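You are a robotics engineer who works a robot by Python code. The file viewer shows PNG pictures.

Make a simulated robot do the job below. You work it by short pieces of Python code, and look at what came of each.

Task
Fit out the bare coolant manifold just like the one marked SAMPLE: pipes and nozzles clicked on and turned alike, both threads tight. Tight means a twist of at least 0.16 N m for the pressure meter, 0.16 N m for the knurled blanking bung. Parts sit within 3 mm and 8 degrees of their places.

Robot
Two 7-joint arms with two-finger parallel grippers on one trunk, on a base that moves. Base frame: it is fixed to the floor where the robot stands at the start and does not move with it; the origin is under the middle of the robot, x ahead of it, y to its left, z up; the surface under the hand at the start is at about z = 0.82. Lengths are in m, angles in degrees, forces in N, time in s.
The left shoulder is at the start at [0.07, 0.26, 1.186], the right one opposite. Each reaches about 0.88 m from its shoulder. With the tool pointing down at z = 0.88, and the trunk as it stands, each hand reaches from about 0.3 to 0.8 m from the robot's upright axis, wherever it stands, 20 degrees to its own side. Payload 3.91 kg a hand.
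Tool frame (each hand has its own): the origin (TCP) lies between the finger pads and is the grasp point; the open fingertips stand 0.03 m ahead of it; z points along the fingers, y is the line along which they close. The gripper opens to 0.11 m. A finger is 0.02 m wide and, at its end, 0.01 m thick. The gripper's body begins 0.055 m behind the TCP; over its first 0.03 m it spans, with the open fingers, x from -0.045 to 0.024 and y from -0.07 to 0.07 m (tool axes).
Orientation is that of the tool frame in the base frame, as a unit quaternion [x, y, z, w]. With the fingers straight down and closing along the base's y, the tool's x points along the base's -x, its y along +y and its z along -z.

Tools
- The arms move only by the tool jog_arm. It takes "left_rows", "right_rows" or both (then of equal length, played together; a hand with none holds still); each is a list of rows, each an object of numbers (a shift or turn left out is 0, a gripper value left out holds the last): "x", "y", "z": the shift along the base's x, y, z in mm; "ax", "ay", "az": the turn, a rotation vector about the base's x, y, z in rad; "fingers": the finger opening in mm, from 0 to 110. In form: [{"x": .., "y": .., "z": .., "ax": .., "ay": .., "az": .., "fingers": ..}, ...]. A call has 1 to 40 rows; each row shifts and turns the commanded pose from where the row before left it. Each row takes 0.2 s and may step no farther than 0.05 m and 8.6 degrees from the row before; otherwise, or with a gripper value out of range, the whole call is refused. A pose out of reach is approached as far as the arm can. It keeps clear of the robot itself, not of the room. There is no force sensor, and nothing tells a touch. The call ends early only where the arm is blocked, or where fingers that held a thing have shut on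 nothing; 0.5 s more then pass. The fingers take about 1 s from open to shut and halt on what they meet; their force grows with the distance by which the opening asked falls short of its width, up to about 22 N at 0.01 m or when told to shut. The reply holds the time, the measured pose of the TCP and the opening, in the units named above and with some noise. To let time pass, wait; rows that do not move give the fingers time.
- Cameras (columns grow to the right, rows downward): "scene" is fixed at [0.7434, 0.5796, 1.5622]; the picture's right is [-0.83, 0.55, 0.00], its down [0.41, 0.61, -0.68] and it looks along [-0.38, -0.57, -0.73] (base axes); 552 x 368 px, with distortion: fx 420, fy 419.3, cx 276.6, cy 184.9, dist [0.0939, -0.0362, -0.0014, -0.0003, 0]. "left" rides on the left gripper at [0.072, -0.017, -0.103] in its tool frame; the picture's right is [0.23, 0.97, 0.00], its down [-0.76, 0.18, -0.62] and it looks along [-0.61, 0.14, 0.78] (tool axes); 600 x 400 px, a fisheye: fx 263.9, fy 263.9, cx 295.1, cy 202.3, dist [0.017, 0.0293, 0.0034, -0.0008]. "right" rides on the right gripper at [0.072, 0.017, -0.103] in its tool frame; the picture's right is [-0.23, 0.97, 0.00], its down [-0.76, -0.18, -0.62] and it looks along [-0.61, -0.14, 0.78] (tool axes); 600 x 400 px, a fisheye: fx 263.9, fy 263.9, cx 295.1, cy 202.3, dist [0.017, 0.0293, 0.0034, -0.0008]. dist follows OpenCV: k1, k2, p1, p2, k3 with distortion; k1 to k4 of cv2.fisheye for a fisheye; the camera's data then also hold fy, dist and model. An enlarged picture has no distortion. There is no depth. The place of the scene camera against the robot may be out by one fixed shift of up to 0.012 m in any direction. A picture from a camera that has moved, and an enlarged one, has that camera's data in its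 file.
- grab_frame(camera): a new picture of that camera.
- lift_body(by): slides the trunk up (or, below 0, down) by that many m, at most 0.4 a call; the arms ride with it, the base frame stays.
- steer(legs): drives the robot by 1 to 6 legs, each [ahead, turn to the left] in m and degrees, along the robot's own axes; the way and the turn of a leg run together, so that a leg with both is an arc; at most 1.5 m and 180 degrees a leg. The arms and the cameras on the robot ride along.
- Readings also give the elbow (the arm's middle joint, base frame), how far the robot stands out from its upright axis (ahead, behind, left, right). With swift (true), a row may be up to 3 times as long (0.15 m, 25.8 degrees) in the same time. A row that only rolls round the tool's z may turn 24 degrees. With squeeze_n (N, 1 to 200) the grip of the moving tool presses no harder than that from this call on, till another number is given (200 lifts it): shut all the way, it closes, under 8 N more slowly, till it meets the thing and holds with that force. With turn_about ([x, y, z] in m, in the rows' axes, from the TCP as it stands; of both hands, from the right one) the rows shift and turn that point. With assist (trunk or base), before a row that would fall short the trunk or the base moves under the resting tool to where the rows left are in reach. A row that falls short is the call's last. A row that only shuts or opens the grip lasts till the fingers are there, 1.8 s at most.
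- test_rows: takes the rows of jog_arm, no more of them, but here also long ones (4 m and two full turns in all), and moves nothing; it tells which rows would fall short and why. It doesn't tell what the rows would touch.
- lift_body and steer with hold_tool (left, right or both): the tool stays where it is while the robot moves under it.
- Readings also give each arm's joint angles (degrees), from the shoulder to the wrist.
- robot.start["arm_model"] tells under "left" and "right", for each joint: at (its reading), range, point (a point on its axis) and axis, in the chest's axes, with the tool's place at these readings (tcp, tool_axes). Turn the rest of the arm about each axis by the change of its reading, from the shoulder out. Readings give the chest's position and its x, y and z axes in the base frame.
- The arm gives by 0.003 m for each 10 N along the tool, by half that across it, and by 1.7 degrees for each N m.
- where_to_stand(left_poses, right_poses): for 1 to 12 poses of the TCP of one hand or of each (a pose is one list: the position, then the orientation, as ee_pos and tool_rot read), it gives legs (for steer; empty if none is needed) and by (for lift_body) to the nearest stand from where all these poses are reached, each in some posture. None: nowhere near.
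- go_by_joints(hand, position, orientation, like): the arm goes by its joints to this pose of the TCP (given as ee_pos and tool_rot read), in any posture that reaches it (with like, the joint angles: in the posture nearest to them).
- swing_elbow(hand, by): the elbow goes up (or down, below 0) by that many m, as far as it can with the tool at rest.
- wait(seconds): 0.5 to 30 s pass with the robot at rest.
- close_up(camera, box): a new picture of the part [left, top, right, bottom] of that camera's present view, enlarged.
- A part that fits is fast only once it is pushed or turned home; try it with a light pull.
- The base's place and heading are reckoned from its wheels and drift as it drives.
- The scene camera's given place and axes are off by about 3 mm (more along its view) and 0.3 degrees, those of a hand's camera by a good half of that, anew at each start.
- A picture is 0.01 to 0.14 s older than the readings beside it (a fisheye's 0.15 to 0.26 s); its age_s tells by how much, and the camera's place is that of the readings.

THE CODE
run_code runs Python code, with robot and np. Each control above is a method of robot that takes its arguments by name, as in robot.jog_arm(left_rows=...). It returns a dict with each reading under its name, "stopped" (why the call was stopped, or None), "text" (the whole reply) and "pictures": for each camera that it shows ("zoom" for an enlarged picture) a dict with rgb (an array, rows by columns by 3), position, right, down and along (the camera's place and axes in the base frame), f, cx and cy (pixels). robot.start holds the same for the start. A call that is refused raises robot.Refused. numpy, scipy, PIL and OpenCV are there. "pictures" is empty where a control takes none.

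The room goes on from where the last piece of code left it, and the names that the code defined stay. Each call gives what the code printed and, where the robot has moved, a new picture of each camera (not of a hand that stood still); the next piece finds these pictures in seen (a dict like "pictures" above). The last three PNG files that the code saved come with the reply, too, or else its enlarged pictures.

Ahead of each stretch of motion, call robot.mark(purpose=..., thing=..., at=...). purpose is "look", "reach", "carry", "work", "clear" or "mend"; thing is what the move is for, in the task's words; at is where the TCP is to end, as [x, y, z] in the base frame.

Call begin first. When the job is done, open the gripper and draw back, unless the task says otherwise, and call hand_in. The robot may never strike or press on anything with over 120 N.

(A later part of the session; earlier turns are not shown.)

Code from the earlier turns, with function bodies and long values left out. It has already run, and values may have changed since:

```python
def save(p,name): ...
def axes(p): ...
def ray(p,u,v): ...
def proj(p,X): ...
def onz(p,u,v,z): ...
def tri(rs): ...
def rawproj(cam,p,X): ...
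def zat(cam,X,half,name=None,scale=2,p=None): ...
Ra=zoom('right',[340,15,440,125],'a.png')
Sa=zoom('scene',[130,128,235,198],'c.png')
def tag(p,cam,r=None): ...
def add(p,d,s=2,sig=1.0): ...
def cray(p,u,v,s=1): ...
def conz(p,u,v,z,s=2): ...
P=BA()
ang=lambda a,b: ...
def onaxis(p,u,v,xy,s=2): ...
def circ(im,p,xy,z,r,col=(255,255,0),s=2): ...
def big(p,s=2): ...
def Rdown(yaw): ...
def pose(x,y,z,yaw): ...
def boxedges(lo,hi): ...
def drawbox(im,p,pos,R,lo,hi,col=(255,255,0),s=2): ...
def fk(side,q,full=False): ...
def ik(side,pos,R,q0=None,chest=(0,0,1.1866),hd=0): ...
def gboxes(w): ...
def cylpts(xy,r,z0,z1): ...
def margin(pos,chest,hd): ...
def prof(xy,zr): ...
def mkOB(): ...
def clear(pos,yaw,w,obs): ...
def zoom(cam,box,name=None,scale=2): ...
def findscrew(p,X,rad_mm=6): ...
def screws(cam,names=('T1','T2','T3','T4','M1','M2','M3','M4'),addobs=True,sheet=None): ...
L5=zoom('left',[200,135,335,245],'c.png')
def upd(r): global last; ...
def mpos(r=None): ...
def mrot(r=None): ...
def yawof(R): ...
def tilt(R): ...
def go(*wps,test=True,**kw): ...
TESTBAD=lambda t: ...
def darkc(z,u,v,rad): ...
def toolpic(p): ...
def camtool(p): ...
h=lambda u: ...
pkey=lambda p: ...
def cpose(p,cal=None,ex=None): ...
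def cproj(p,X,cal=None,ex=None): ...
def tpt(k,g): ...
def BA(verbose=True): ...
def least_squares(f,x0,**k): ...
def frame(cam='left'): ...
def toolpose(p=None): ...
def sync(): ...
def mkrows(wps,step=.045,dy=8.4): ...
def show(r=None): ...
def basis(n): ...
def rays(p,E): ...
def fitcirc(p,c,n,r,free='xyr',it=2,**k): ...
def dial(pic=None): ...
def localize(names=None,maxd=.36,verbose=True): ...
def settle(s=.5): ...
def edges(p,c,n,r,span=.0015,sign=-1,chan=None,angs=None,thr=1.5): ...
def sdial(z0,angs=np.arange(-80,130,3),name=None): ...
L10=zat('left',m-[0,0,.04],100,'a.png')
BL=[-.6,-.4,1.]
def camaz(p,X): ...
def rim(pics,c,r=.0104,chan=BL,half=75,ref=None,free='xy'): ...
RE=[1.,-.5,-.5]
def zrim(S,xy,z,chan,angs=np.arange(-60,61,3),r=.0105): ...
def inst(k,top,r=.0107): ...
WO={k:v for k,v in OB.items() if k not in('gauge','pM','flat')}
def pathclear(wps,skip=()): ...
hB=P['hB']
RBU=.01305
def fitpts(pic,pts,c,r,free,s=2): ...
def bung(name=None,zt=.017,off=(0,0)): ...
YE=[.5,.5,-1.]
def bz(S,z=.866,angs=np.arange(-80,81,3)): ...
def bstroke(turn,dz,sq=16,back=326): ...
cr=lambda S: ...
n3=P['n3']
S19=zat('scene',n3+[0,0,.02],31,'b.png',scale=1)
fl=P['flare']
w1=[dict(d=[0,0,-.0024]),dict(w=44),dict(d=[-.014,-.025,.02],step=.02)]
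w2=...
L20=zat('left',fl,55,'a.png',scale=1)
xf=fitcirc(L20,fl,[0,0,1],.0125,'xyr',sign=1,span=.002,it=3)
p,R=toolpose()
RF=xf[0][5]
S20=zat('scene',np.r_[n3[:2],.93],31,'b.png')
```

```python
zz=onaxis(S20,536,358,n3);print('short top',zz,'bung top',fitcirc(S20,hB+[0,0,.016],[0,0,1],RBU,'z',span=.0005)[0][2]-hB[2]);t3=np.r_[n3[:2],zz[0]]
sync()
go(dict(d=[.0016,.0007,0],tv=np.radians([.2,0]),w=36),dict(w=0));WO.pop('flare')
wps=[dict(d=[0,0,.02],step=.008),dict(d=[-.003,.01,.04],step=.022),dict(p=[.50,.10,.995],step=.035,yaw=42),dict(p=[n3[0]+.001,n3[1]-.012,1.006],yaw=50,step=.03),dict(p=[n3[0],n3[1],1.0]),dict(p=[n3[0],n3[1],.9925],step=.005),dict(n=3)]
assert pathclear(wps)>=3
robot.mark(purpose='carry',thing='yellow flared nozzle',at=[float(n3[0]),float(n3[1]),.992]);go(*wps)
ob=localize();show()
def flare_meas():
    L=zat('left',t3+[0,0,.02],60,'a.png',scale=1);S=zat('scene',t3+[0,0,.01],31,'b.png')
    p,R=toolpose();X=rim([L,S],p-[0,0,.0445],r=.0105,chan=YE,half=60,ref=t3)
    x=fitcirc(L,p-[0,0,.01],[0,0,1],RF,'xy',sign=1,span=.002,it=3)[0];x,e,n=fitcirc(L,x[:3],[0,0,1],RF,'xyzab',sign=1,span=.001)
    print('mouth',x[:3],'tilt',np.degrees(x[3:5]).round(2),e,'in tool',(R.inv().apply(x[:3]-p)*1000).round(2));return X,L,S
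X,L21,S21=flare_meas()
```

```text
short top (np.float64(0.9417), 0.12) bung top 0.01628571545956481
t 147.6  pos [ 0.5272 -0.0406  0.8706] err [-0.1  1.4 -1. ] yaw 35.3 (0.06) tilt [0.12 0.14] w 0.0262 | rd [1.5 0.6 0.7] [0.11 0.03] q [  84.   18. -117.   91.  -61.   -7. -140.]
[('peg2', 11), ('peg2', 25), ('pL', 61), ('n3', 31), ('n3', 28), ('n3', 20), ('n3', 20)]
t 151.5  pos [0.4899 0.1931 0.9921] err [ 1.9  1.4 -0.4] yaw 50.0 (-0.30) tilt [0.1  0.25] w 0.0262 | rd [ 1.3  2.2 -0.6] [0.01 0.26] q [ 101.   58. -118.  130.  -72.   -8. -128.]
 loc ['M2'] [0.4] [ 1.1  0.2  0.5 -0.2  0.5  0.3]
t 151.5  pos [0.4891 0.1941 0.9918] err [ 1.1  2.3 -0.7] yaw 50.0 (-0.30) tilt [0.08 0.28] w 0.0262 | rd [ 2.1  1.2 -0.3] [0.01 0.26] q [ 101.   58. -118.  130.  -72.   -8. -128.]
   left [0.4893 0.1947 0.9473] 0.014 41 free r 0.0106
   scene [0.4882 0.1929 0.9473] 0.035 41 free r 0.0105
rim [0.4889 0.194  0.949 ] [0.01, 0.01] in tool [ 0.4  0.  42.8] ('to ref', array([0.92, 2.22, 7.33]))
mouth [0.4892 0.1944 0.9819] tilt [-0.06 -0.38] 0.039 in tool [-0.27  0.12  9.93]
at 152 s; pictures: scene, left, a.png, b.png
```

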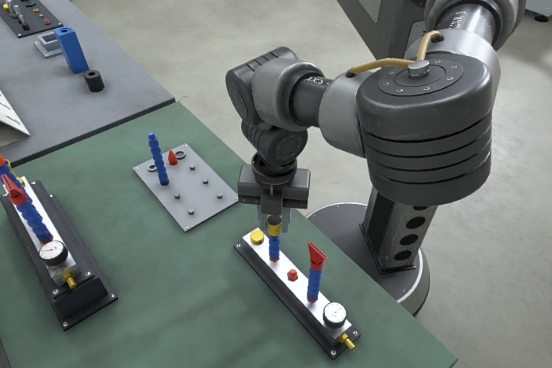

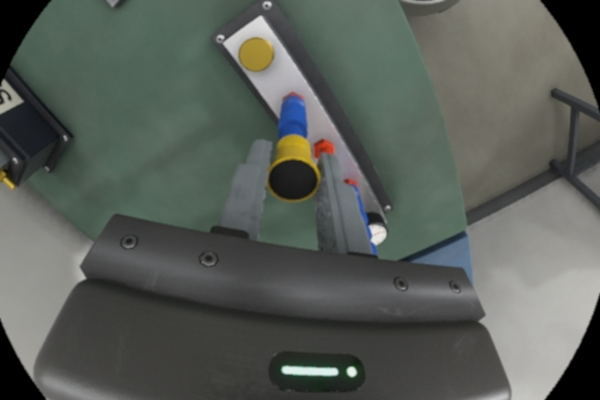

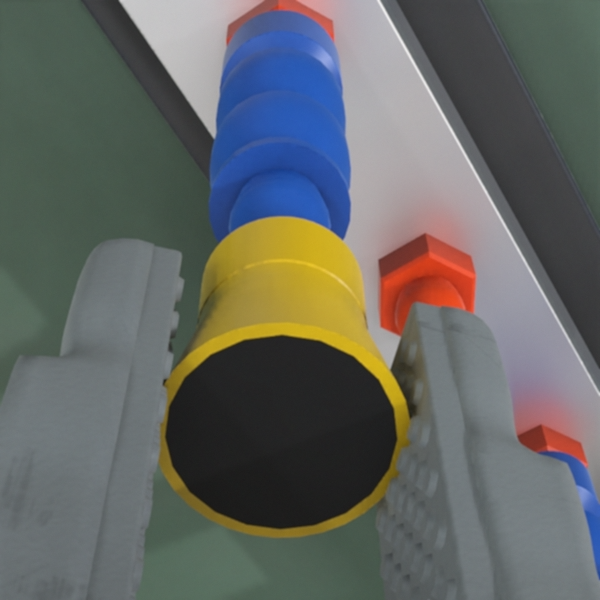

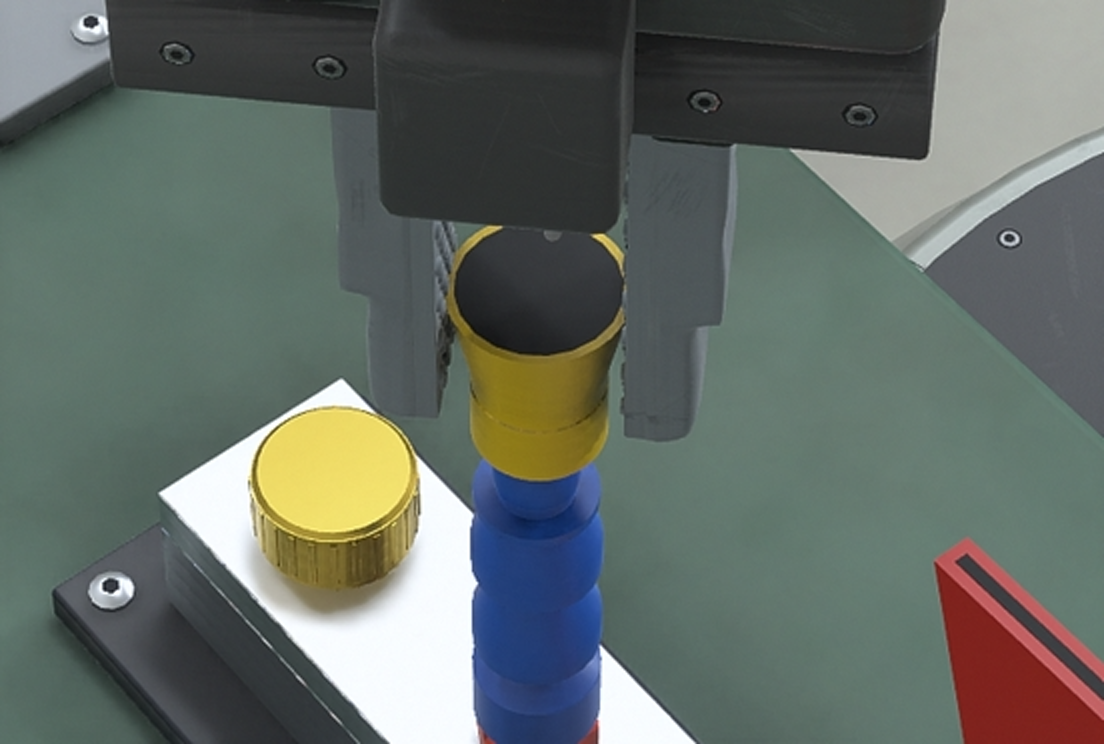

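```python
sync()
robot.mark(purpose='work',thing='yellow flared nozzle',at=[float(n3[0]),float(n3[1]),.973])
go(dict(d=[-.0008,-.0018,-.003]),dict(d=[0,0,-.012],step=.004),dict(n=2))
ob=localize();show();X,L21,S21=flare_meas()
```

```text
t 152.8  pos [0.4861 0.1917 0.9794] err [-2.2 -0.6  2.6] yaw 49.7 (0.06) tilt [0.11 0.36] w 0.0262 | rd [ 1.2  1.3 -0.4] [0.17 0.46] q [  99.   57. -118.  130.  -71.  -10. -129.]
 loc ['M2'] [0.5] [-1.3  0.  -0.4  0.1 -0.6 -0.4]
t 152.8  pos [0.4872 0.1909 0.9797] err [-1.1 -1.4  2.9] yaw 49.7 (0.06) tilt [0.15 0.34] w 0.0262 | rd [ 0.1  2.1 -0.7] [0.17 0.46] q [  99.   57. -118.  130.  -71.  -10. -129.]
   left [0.488  0.1922 0.9352] 0.005 41 free r 0.0105
   scene [0.4875 0.1911 0.9352] 0.042 41 free r 0.0107
rim [0.4878 0.1917 0.9362] [0.11, 0.11] in tool [-0.8  0.  43.5] ('to ref', array([-0.15, -0.02, -5.52]))
mouth [0.4873 0.1912 0.9699] tilt [-1.09 -1.65] 0.034 in tool [-0.24  0.14  9.81]
at 153 s; pictures: scene, left, a.png, b.png
```

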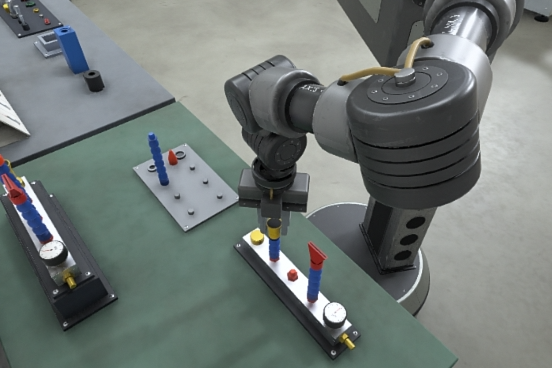

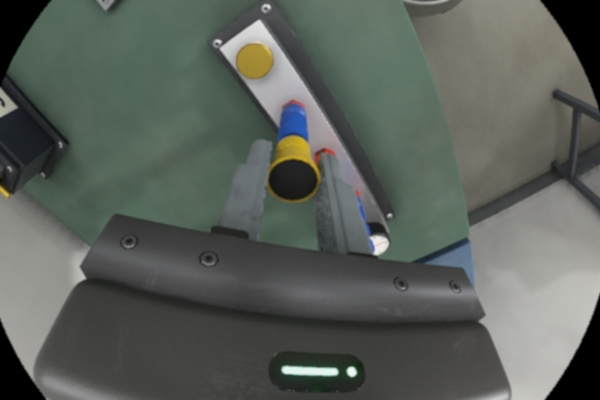

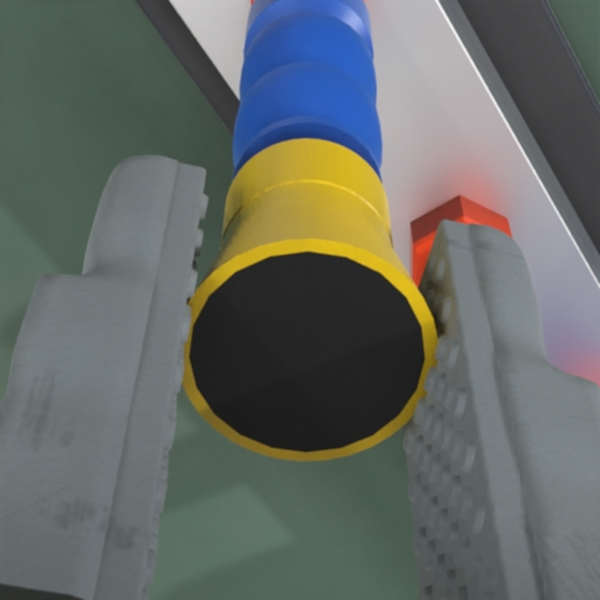

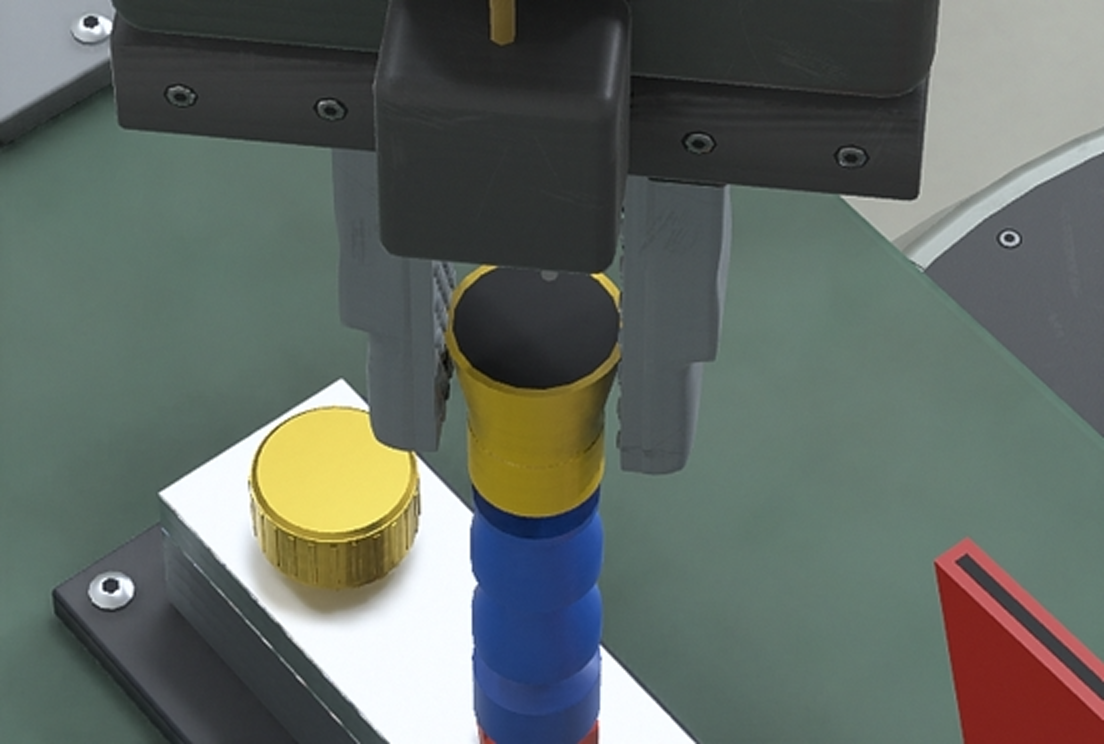

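```python
go(dict(d=[.0006,.0007,0]),dict(d=[0,0,-.008],step=.002),dict(n=2))
ob=localize();show();X,L21,S21=flare_meas();zrim(S21,n3,.93,YE)
```

```text
t 154.3  pos [0.4882 0.1912 0.9734] err [-0.7 -1.8  4.6] yaw 49.7 (-0.05) tilt [0.19 0.19] w 0.0262 | rd [-1.   0.1 -0.7] [0.26 0.25] q [  98.   57. -118.  129.  -70.  -10. -130.]
 loc ['M2', 'M3'] [0.4 0.4] [ 0.5 -0.2 -0.6 -0.   0.2  0.5]
t 154.3  pos [0.4875 0.191  0.9738] err [-1.4 -2.   5. ] yaw 49.7 (-0.07) tilt [0.17 0.2 ] w 0.0262 | rd [-0.3  0.3 -1.1] [0.26 0.25] q [  98.   57. -118.  129.  -70.  -10. -130.]
   left [0.4883 0.1924 0.9293] 0.006 41 free r 0.0105
   scene [0.4875 0.1909 0.9293] 0.031 41 free r 0.0106
rim [0.488  0.1917 0.9306] [0.01, 0.01] in tool [-0.7  0.1 43.2] ('to ref', array([  0.04,   0.  , -11.08]))
mouth [0.4876 0.1913 0.9641] tilt [-1.21 -1.62] 0.033 in tool [-0.21  0.16  9.71]
scene rim z 0.9306 0.034 41
at 154 s; pictures: scene, left, a.png, b.png
```

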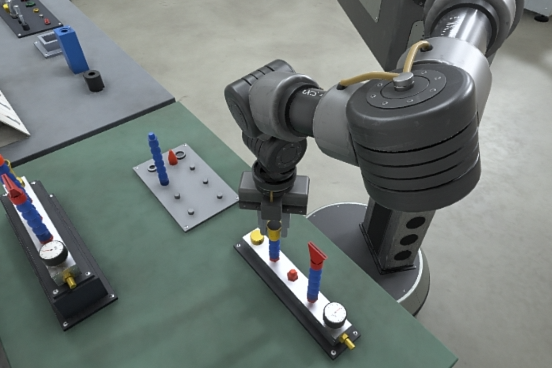

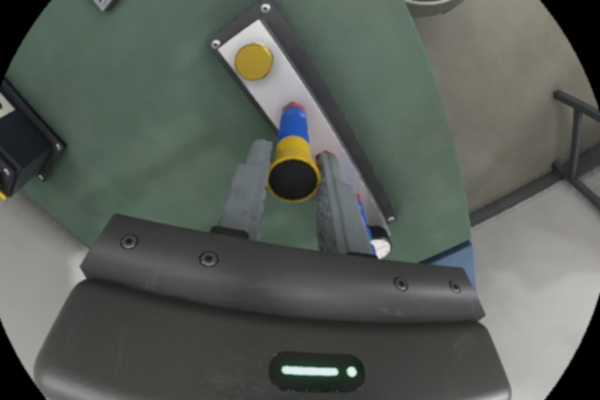

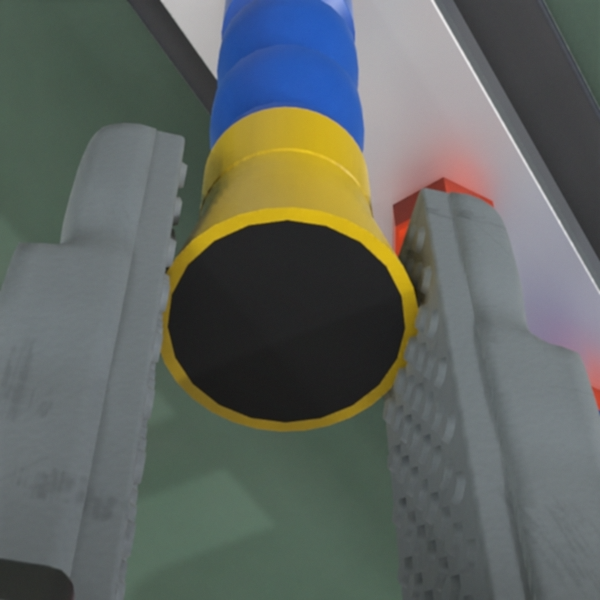

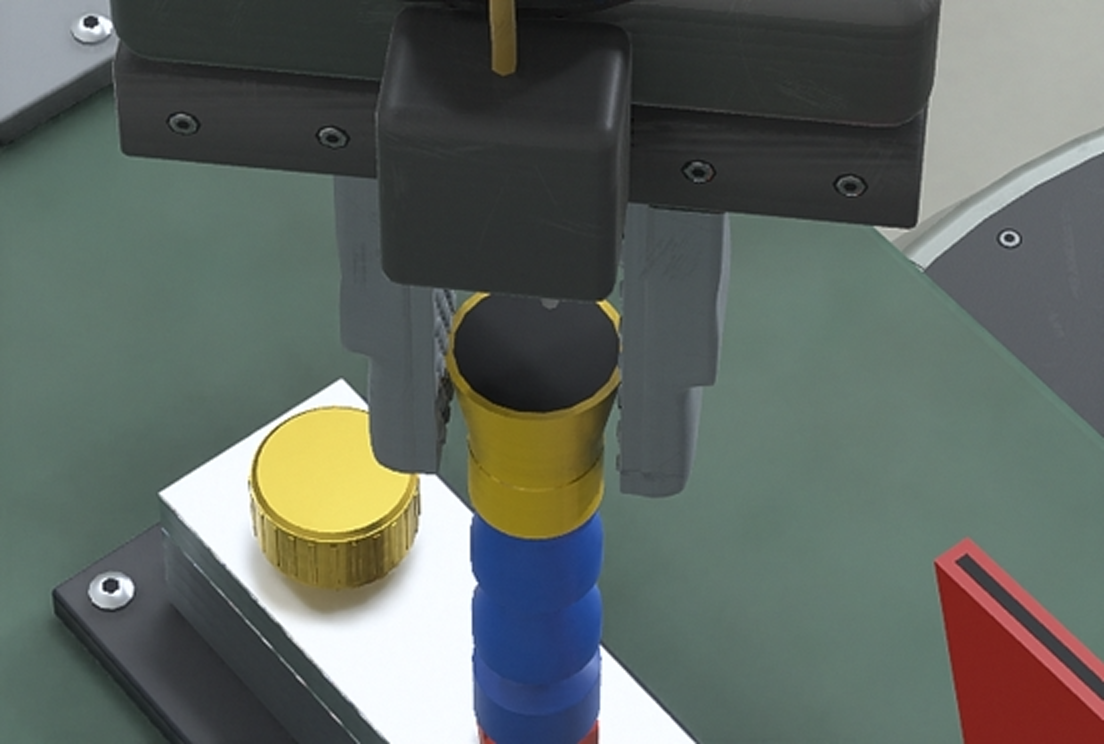

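```python
go(dict(d=[-.0005,-.0007,.0074],step=.003),dict(n=2))
ob=localize();show();X,L21,S21=flare_meas();zrim(S21,n3,.93,YE)
```

```text
t 155.4  pos [0.488  0.1906 0.9737] err [-0.4 -1.7 -2.5] yaw 49.7 (0.18) tilt [0.1  0.28] w 0.0262 | rd [-0.8  0.7 -0.9] [0.01 0.26] q [  98.   57. -118.  129.  -70.  -10. -129.]
 loc ['M2', 'M3'] [1.1 1.3] [ 0.5 -0.1 -0.1 -0.3 -0.5  1.6]
t 155.4  pos [0.4875 0.1907 0.9737] err [-0.9 -1.5 -2.5] yaw 49.7 (0.08) tilt [0.08 0.31] w 0.0262 | rd [-0.3  0.6 -0.9] [0.01 0.26] q [  98.   57. -118.  129.  -70.  -10. -129.]
   left [0.4883 0.1922 0.9292] 0.007 41 free r 0.0105
   scene [0.4873 0.1909 0.9292] 0.044 41 free r 0.0106
rim [0.4879 0.1916 0.9305] [0.09, 0.09] in tool [-0.7  0.2 43.2] ('to ref', array([ -0.07,  -0.11, -11.18]))
mouth [0.4876 0.1911 0.964 ] tilt [-1.12 -1.74] 0.037 in tool [-0.21  0.15  9.72]
scene rim z 0.9308 0.059 41
at 155 s; pictures: scene, a.png, b.png
```

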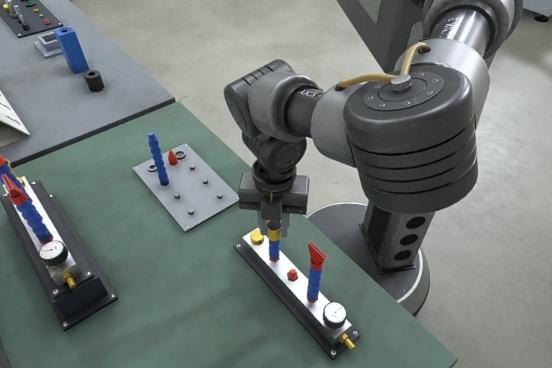

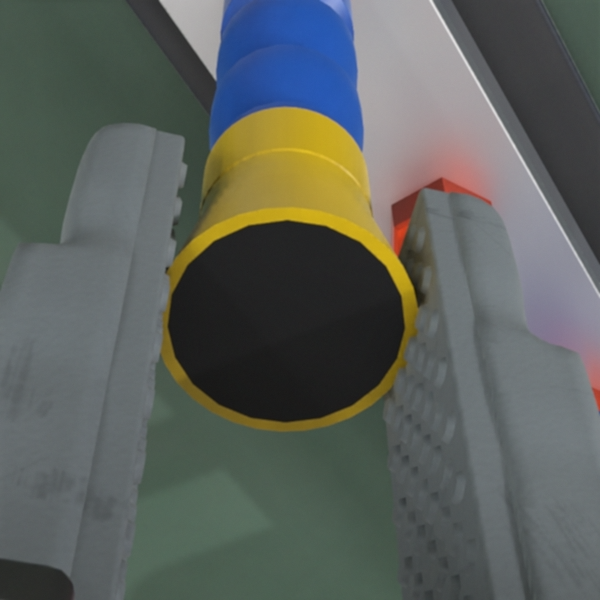

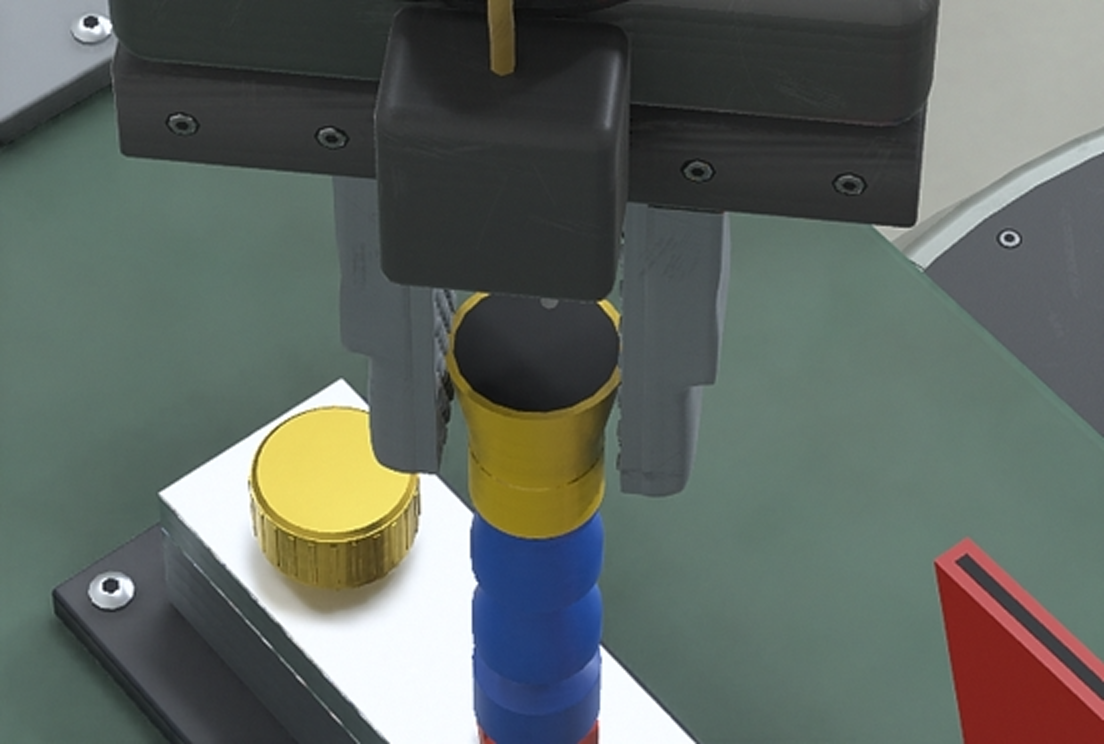

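```python
WO['n3']=np.r_[inst('n3',.945),cylpts(P['n3'],.0142,.945,.965)];l=P['pL'];n2=P['n2']
w1=[dict(d=[-.0005,-.001,-.0024]),dict(w=50),dict(d=[-.008,-.02,.026],step=.018)]
w2=[dict(p=[.49,.13,1.003],yaw=56,step=.045),dict(p=[l[0]-.004,l[1]+.05,.965],yaw=95),dict(p=[l[0]+.001,l[1]+.001,.947],step=.028),dict(p=[l[0]+.001,l[1]+.001,.931],step=.01,w=36),dict(n=3)]
assert pathclear(w1[1:]+w2)>=5
robot.mark(purpose='clear',thing='yellow flared nozzle',at=[.48,.171,1.0]);go(*w1)
robot.mark(purpose='reach',thing='long pipe',at=[float(l[0]),float(l[1]),.931]);go(*w2)
ob=localize();show()
L22=zat('left',l-[0,0,.1],80,'a.png',scale=1)
X=rim([L22],np.r_[l[:2],.8275],r=.0105,ref=l);print((l-toolpose()[0])*1000)
```

```text
[('n3', 11), ('n3', 7), ('n3', 9), ('n3', 27), ('pL', 14), ('pL', 6), ('pL', 6)]
t 157.3  pos [0.4772 0.1685 1.0006] err [-2.7 -2.8  0.8] yaw 49.7 (-0.04) tilt [0.04 0.3 ] w 0.0504 | rd [ 1.   1.9 -0.1] [0.16 0.2 ] q [ 102.   54. -118.  133.  -72.   -7. -122.]
t 160.3  pos [ 0.5776 -0.1476  0.9313] err [-0.4 -2.2  0.3] yaw 95.0 (0.43) tilt [-0.02 -0.1 ] w 0.0364 | rd [-1.2  1.  -0.3] [-0.08 -0.08] q [  88.    4. -113.   66.  -68.    7.  -88.]
 loc ['T1'] [0.1] [ 0.3  0.2 -0.1 -0.   0.1  0.1]
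t 160.3  pos [ 0.5772 -0.1476  0.9315] err [-0.8 -2.2  0.5] yaw 95.0 (0.43) tilt [-0.03 -0.1 ] w 0.0364 | rd [-0.8  1.  -0.5] [-0.08 -0.08] q [  88.    4. -113.   66.  -68.    7.  -88.]
   left [ 0.5776 -0.1458  0.8275] 0.037 51 free r 0.0105
rim [ 0.5776 -0.1458  0.8275] 0 in tool [ -1.9  -0.6 104. ] ('to ref', array([   0.54,    0.53, -152.09]))
[-0.207   1.2483 48.0907]
at 160 s; pictures: scene, left, a.png
```

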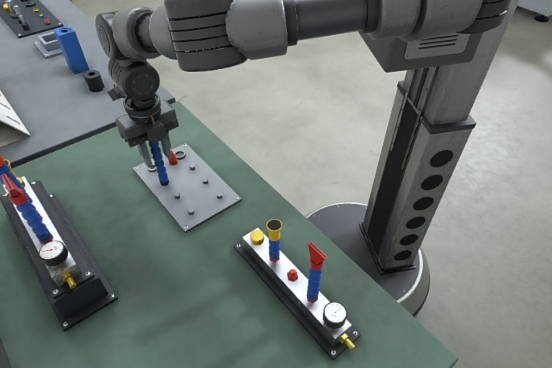

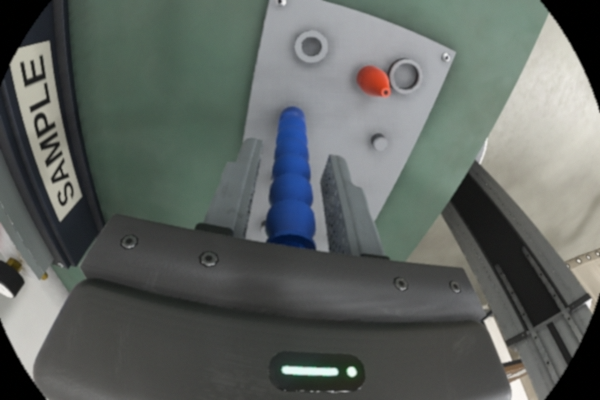

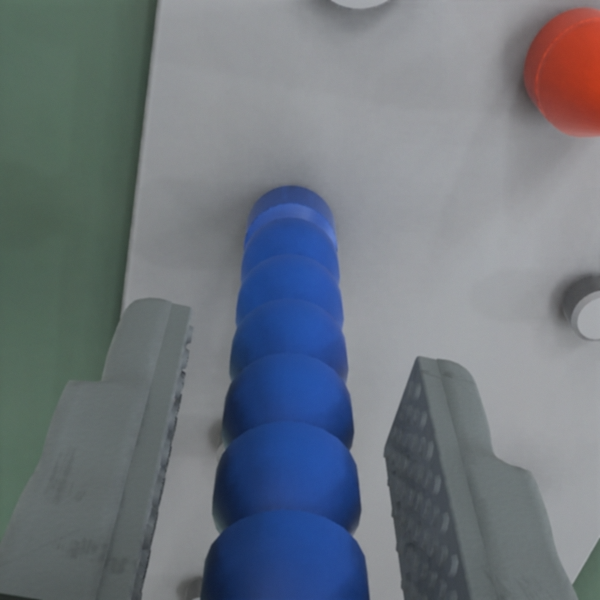

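```python
sync()
go(dict(d=[.0002,.0012,0],w=28),dict(w=0));WO.pop('pL')
wps=[dict(d=[0,0,.02],step=.01),dict(d=[-.002,.015,.042],step=.025),dict(p=[.552,.215,1.006],yaw=95.2),dict(p=[.53,.249,1.006],step=.025),dict(p=[n2[0]+.001,n2[1],1.002],step=.02),dict(p=[n2[0]+.001,n2[1],.9915],step=.006),dict(n=3)]
assert pathclear(wps)>=5
robot.mark(purpose='carry',thing='long pipe',at=[float(n2[0]),float(n2[1]),.991]);go(*wps)
ob=localize(names=['M1','M2','M3','M4']);show()
L23=zat('left',n2+[0,0,.01],50,'a.png',scale=1);S23=zat('scene',n2+[0,0,.02],31,'b.png')
X=rim([L23,S23],toolpose()[0]-[0,0,.1035],r=.0105,ref=n2)
```

```text
t 161.0  pos [ 0.5766 -0.1461  0.9311] err [-0.8  0.3 -0.4] yaw 95.4 (0.06) tilt [-0.04 -0.2 ] w 0.0187 | rd [ 1.   1.8 -0.7] [ 0.01 -0.16] q [  88.    4. -113.   66.  -68.    7.  -88.]
[('cone', 55), ('cone', 68), ('n3', 31), ('n3', 31), ('n1', 23), ('n1', 24), ('n1', 24)]
t 165.5  pos [0.4833 0.2479 0.9913] err [-0.7  1.4 -0.2] yaw 95.2 (-0.32) tilt [-0.3  -0.06] w 0.0187 | rd [ 0.9  0.3 -0.5] [-0.24 -0.09] q [ 105.   68. -122.  131.  -72.   -8.  -93.]
 loc [] [] [0. 0. 0. 0. 0. 0.]
t 165.5  pos [0.4833 0.2479 0.9913] err [-0.7  1.4 -0.2] yaw 95.2 (-0.32) tilt [-0.3  -0.06] w 0.0187 | rd [ 0.9  0.3 -0.5] [-0.24 -0.09] q [ 105.   68. -122.  131.  -72.   -8.  -93.]
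   left [0.4827 0.2478 0.8878] 0.009 51 free r 0.0105
   scene [0.4829 0.2471 0.8878] 0.041 51 free r 0.0106
rim [0.483  0.2475 0.8886] [0.21, 0.21] in tool [  0.3  -0.2 102.8] ('to ref', array([0.03, 0.95, 7.  ]))
at 166 s; pictures: scene, left, a.png, b.png
```

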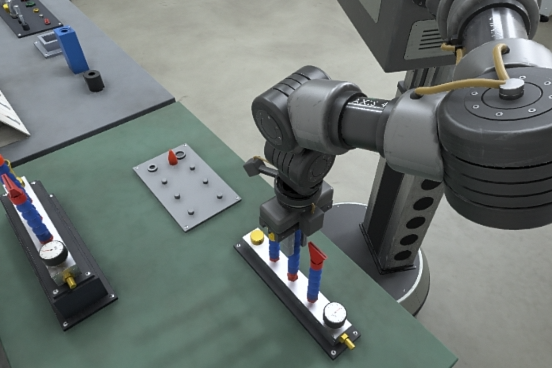

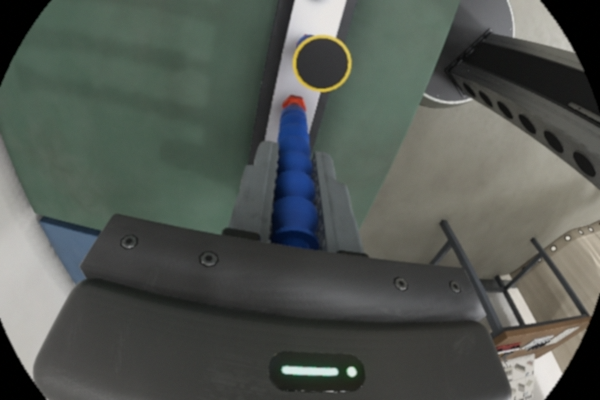

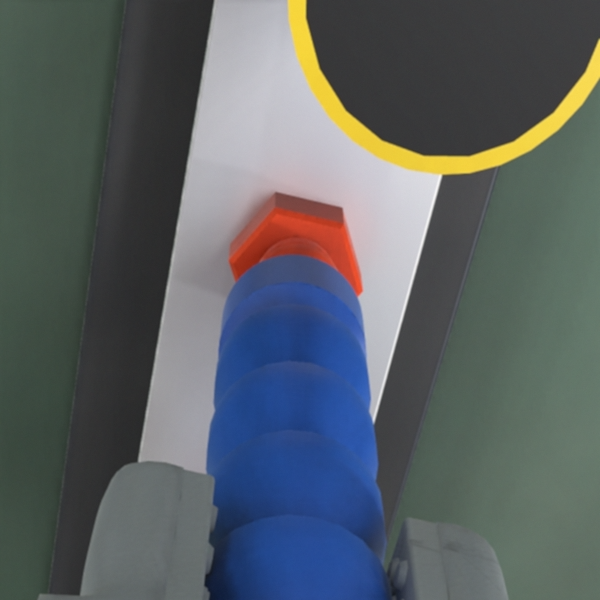

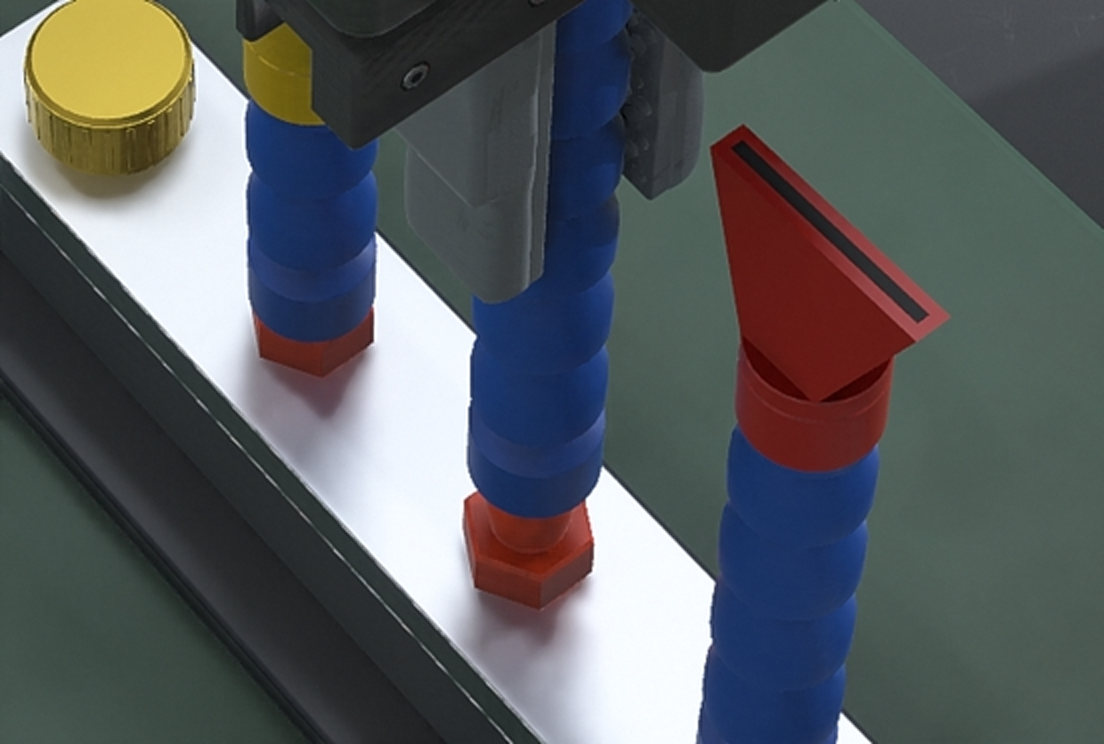

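```python
sync()
robot.mark(purpose='work',thing='long pipe',at=[float(n2[0]),float(n2[1]),.973])
go(dict(d=[-.0001,-.0006,-.003]),dict(d=[0,0,-.0156],step=.004),dict(d=[0,0,-.005],step=.0025),dict(n=2))
S23=zat('scene',n2+[0,0,.02],31,'b.png');zrim(S23,n2,.87,BL)
```

```text
t 167.4  pos [0.4833 0.2484 0.9738] err [0.1 1.1 6. ] yaw 94.9 (0.08) tilt [-0.04 -0.11] w 0.0187 | rd [ 0.2 -0.8 -1.4] [-0.16 -0.17] q [ 101.   67. -123.  129.  -70.  -10.  -94.]
scene rim z 0.8702 0.065 41
at 167 s; pictures: scene, left, b.png
```

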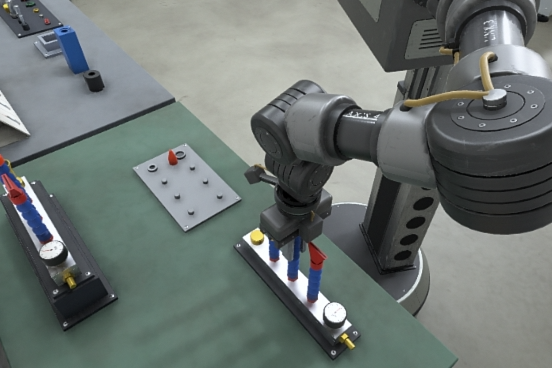

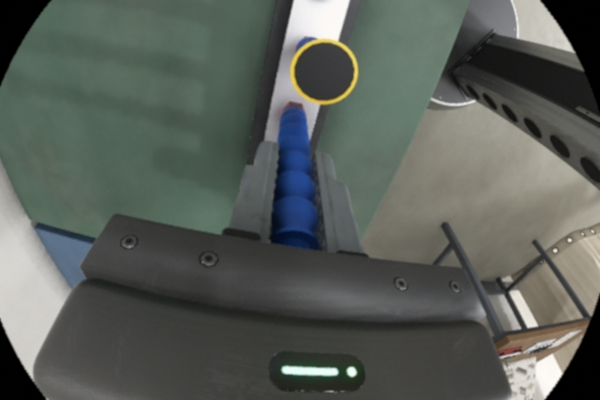

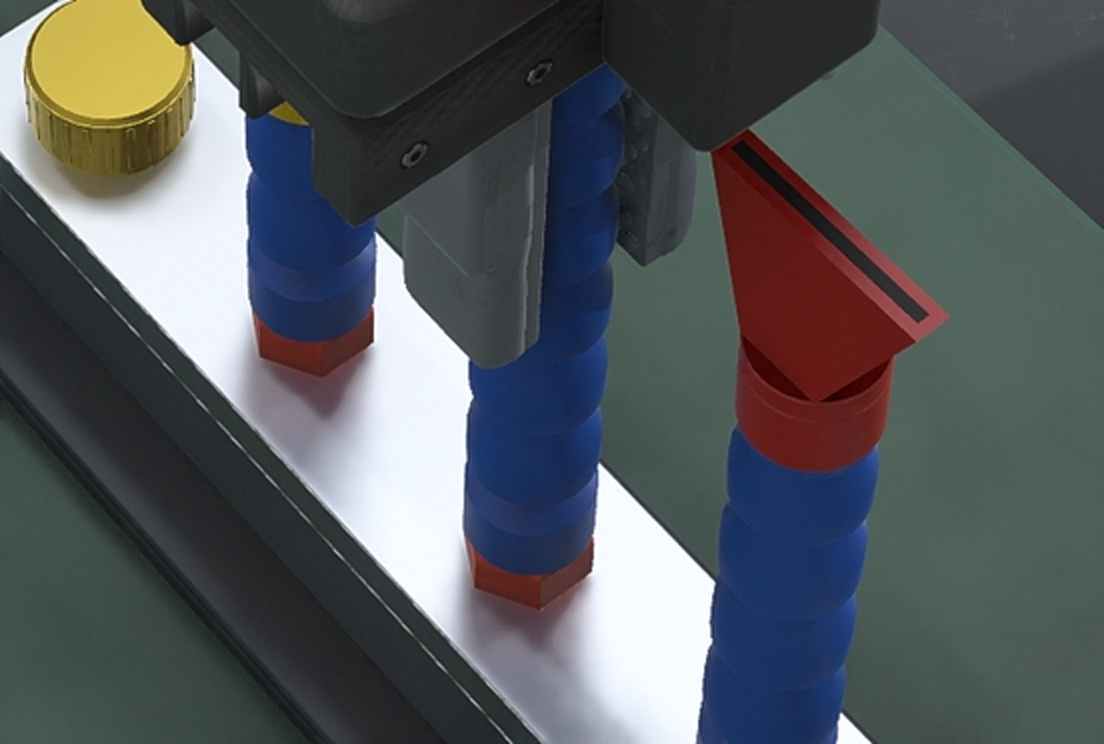

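```python
go(dict(d=[0,0,.0078],step=.003),dict(n=2))
S23=zat('scene',n2+[0,0,.02],31,'b.png',scale=1);zrim(S23,n2,.87,BL)
```

```text
t 168.5  pos [0.4833 0.2485 0.9737] err [ 0.2  1.2 -1.8] yaw 94.9 (0.07) tilt [-0.06 -0.17] w 0.0187 | rd [ 0.2 -0.8 -1.3] [-0.23 -0.25] q [ 101.   68. -123.  130.  -70.  -10.  -94.]
scene rim z 0.8702 0.071 41
at 169 s; pictures: scene, b.png
```

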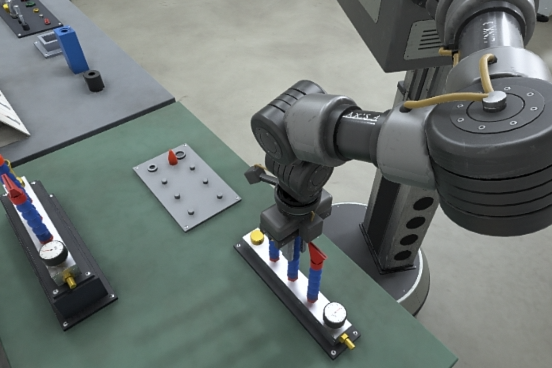

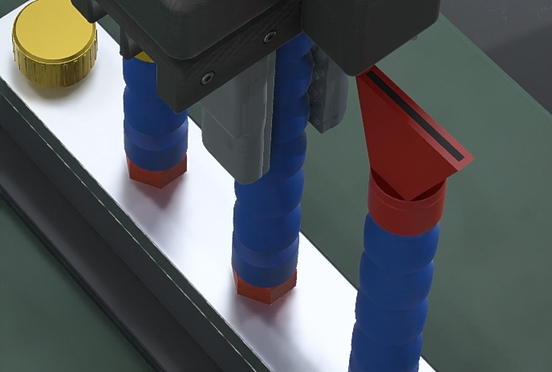

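```python
rg,e=tri([cray(Ra,403,445,2),cray(Sa,523,277,2),cray(L5,128,348,2)]);print(rg,e,onaxis(Sa,465,283,rg))
WO['ring']=cylpts(rg,.0145,.826,rg[2]);WO['ringG']=cylpts(P['gauge'],.012,.826,.835);WO['pegF']=cylpts(P['flat'],.007,.826,.839);WO['pegL']=cylpts(P['pL'],.007,.826,.839)
WO['n2']=inst('n2',1.022);c=P['cone'];print(c)
print([(y,)+clear(np.r_[c[:2],.859],y,.034,{k:WO[k] for k in('ring','ringG','pegF','pegL')}) for y in range(15,200,10)])
```

```text
[ 0.5064 -0.213   0.834 ] [0.31, 0.62, 0.45] (np.float64(0.8356), 12.92)
[ 0.5315 -0.1992  0.8699]
[(15, 'ring', 6), (25, 'ring', 10), (35, 'ring', 9), (45, 'ring', 5), (55, 'ring', 2), (65, 'ring', 0), (75, 'ring', 0), (85, 'ring', 0), (95, 'ring', 0), (105, 'ring', 0), (115, 'ring', 0), (125, 'ring', 0), (135, 'ring', 0), (145, 'ring', 0), (155, 'ring', 0), (165, 'ring', 0), (175, 'ring', 0), (185, 'ring', 2), (195, 'ring', 6)]
at 169 s; pictures: none, as the robot has not moved
```

```python
w1=[dict(d=[0,0,-.0024]),dict(w=44),dict(d=[0,-.004,.04],step=.021),dict(p=[.487,.19,1.015],step=.028)]
w2=[dict(p=[.494,.14,1.005],yaw=88,step=.03),dict(p=[c[0],c[1]+.015,.918],yaw=38),dict(p=[c[0]+.001,c[1]+.001,.9],yaw=36,step=.025),dict(p=[c[0]+.001,c[1]+.001,.867],step=.017,w=34),dict(p=[c[0]+.001,c[1]+.001,.8605]),dict(n=3)]
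assert pathclear(w1[1:]+w2)>=5
robot.mark(purpose='clear',thing='long pipe',at=[.487,.19,1.015]);go(*w1)
robot.mark(purpose='reach',thing='orange cone nozzle',at=[float(c[0]),float(c[1]),.8605]);go(*w2)
ob=localize();show()
L24=zat('left',c-[0,0,.02],60,'a.png',scale=1)
X=rim([L24],np.r_[c[:2],.8278],r=.0105,chan=RE,half=60,ref=c);print((c-toolpose()[0])*1000)
S24=zat('scene',np.r_[n2[:2],.99],36,'b.png')
```

```text
[('n2', 8), ('n2', 8), ('n2', 12), ('n3', 19), ('cone', 20), ('cone', 18), ('cone', 7), ('cone', 7), ('cone', 7)]
t 170.7  pos [0.4858 0.1904 1.0172] err [-1.2  0.4  2.2] yaw 94.9 (0.10) tilt [-0.15 -0.06] w 0.0438 | rd [-0.1  0.9 -0.3] [-0.08 -0.08] q [ 107.   58. -120.  133.  -72.   -4.  -81.]
t 174.3  pos [ 0.5338 -0.1994  0.8621] err [ 1.3 -1.1  1.6] yaw 36.0 (0.09) tilt [0.08 0.15] w 0.0339 | rd [ 0.4  0.4 -0.9] [0.04 0.25] q [  83.   -9. -126.   56.  -57.   12. -141.]
 loc ['T1', 'T2', 'T4'] [0.6 1.2 0.4] [ 0.8 -0.1  0.3  0.1 -0.7  1. ]
t 174.3  pos [ 0.5333 -0.1989  0.8618] err [ 0.8 -0.7  1.3] yaw 36.0 (0.02) tilt [0.07 0.14] w 0.0339 | rd [ 0.9 -0.1 -0.6] [0.04 0.25] q [  83.   -9. -126.   56.  -57.   12. -141.]
   left [ 0.5316 -0.1991  0.8278] 0.009 41 free r 0.0105
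rim [ 0.5316 -0.1991  0.8278] 0 in tool [ 1.6  0.8 34. ] ('to ref', array([  0.08,   0.11, -42.09]))
[-1.771  -0.3244  8.0743]
at 174 s; pictures: scene, left, a.png, b.png
```

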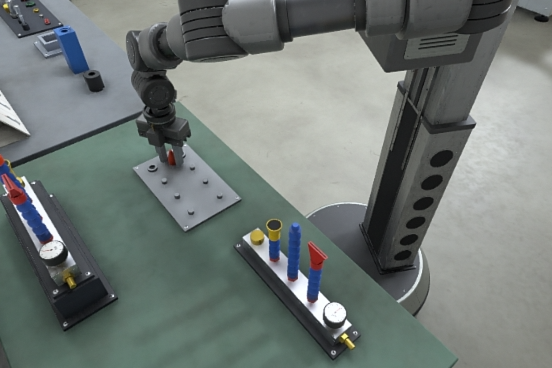

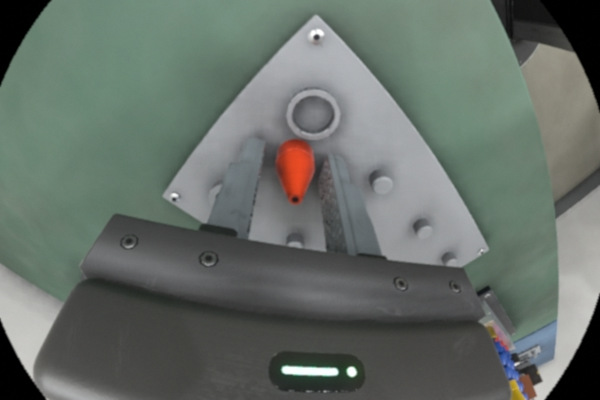

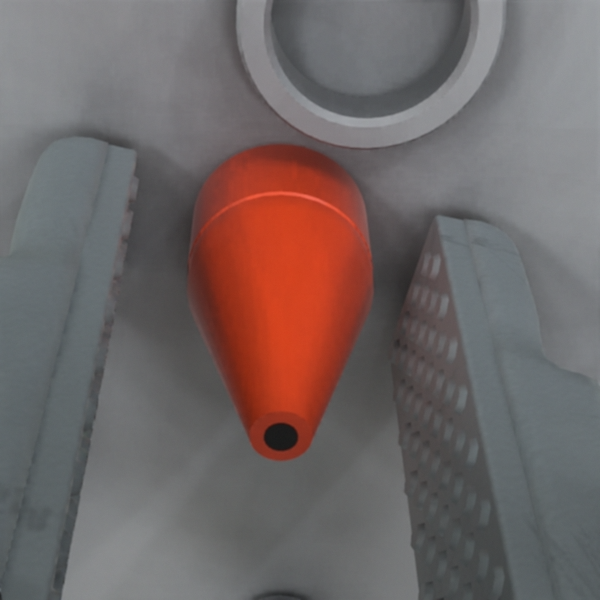

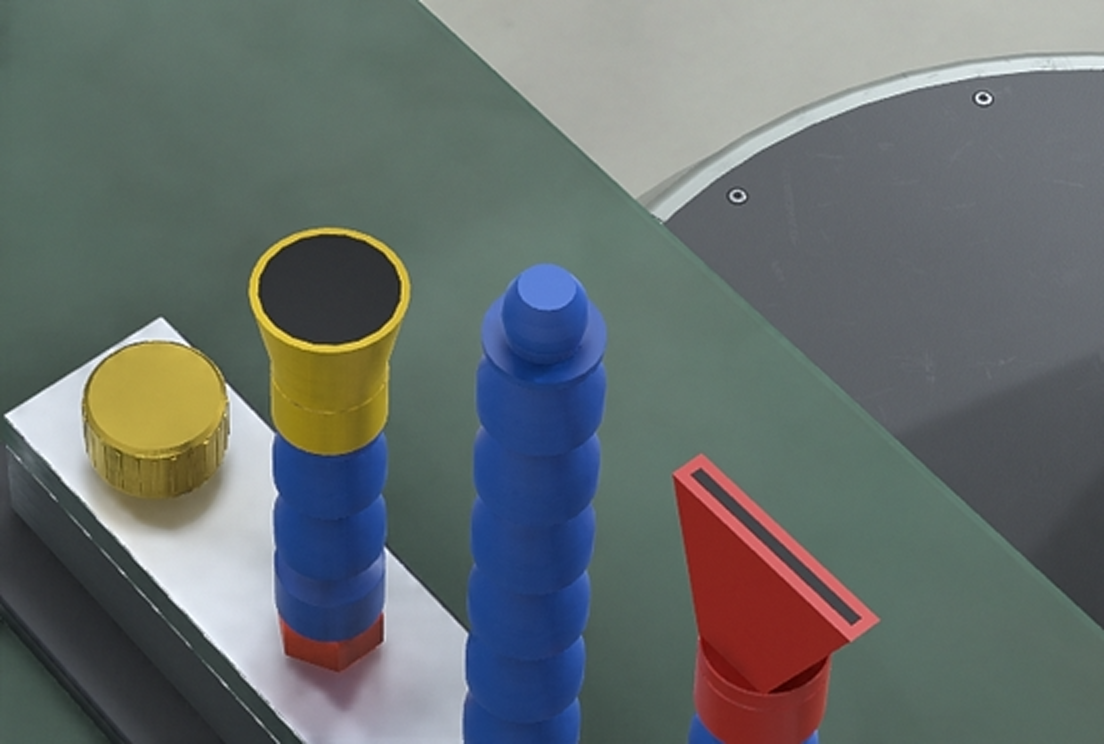

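```python
print('long top',onaxis(S24,546,287,n2));t2=conz(S24,546,287,1.0217);print(t2,n2)
sync()
go(dict(d=[-.0014,-.0002,-.0008],w=28),dict(w=0));WO.pop('cone')
wps=[dict(d=[0,0,.02],step=.01),dict(d=[-.002,.015,.042],step=.025),dict(p=[.493,.17,1.07],yaw=50),dict(p=[t2[0],t2[1]-.012,1.075],step=.033),dict(p=[t2[0]-.001,t2[1]-.001,1.069]),dict(p=[t2[0]-.001,t2[1]-.001,1.0605],step=.005),dict(n=3)]
assert pathclear(wps)>=5
robot.mark(purpose='carry',thing='orange cone nozzle',at=[float(t2[0]),float(t2[1]),1.06]);go(*wps)
ob=localize(names=['M1','M2','M3','M4'],maxd=.42);show()
L25=zat('left',t2+[0,0,.01],60,'a.png',scale=1);S25=zat('scene',t2+[0,0,.01],31,'b.png')
X=rim([L25,S25],toolpose()[0]-[0,0,.033],r=.0105,chan=RE,half=60,ref=t2)
```

```text
long top (np.float64(1.0216), 0.06)
[0.483  0.2465 1.0217] [0.483  0.2465 0.8816]
t 174.9  pos [ 0.5318 -0.1982  0.8611] err [-0.1  0.9  0.1] yaw 36.0 (0.04) tilt [0.09 0.21] w 0.02 | rd [-1.3  1.1 -1.1] [0.07 0.14] q [  83.   -9. -126.   57.  -57.   12. -140.]
[('ring', 5), ('ring', 17), ('n2', 48), ('n2', 21), ('n2', 17), ('n2', 8), ('n2', 8)]
t 179.3  pos [0.4818 0.2457 1.0594] err [-0.2  0.2 -1.1] yaw 50.0 (0.14) tilt [0.02 0.1 ] w 0.02 | rd [-0.1  2.1 -0.9] [-0.05  0.1 ] q [ 119.   68. -124.  136.  -78.    3. -133.]
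 loc ['M3'] [0.5] [ 0.5  0.8 -0.  -0.6  0.4  0.2]
t 179.3  pos [0.4816 0.2466 1.06  ] err [-0.4  1.1 -0.5] yaw 50.0 (0.14) tilt [0.01 0.15] w 0.02 | rd [ 0.1  1.2 -1.5] [-0.05  0.1 ] q [ 119.   68. -124.  136.  -78.    3. -133.]
   left [0.4809 0.2461 1.027 ] 0.019 41 free r 0.0106
   scene [0.4808 0.246  1.027 ] 0.046 41 free r 0.0103
rim [0.4809 0.2461 1.0271] [0.01, 0.01] in tool [ 0.9  0.1 32.8] ('to ref', array([-2.15, -0.46,  5.42]))
at 179 s; pictures: scene, left, a.png, b.png
```

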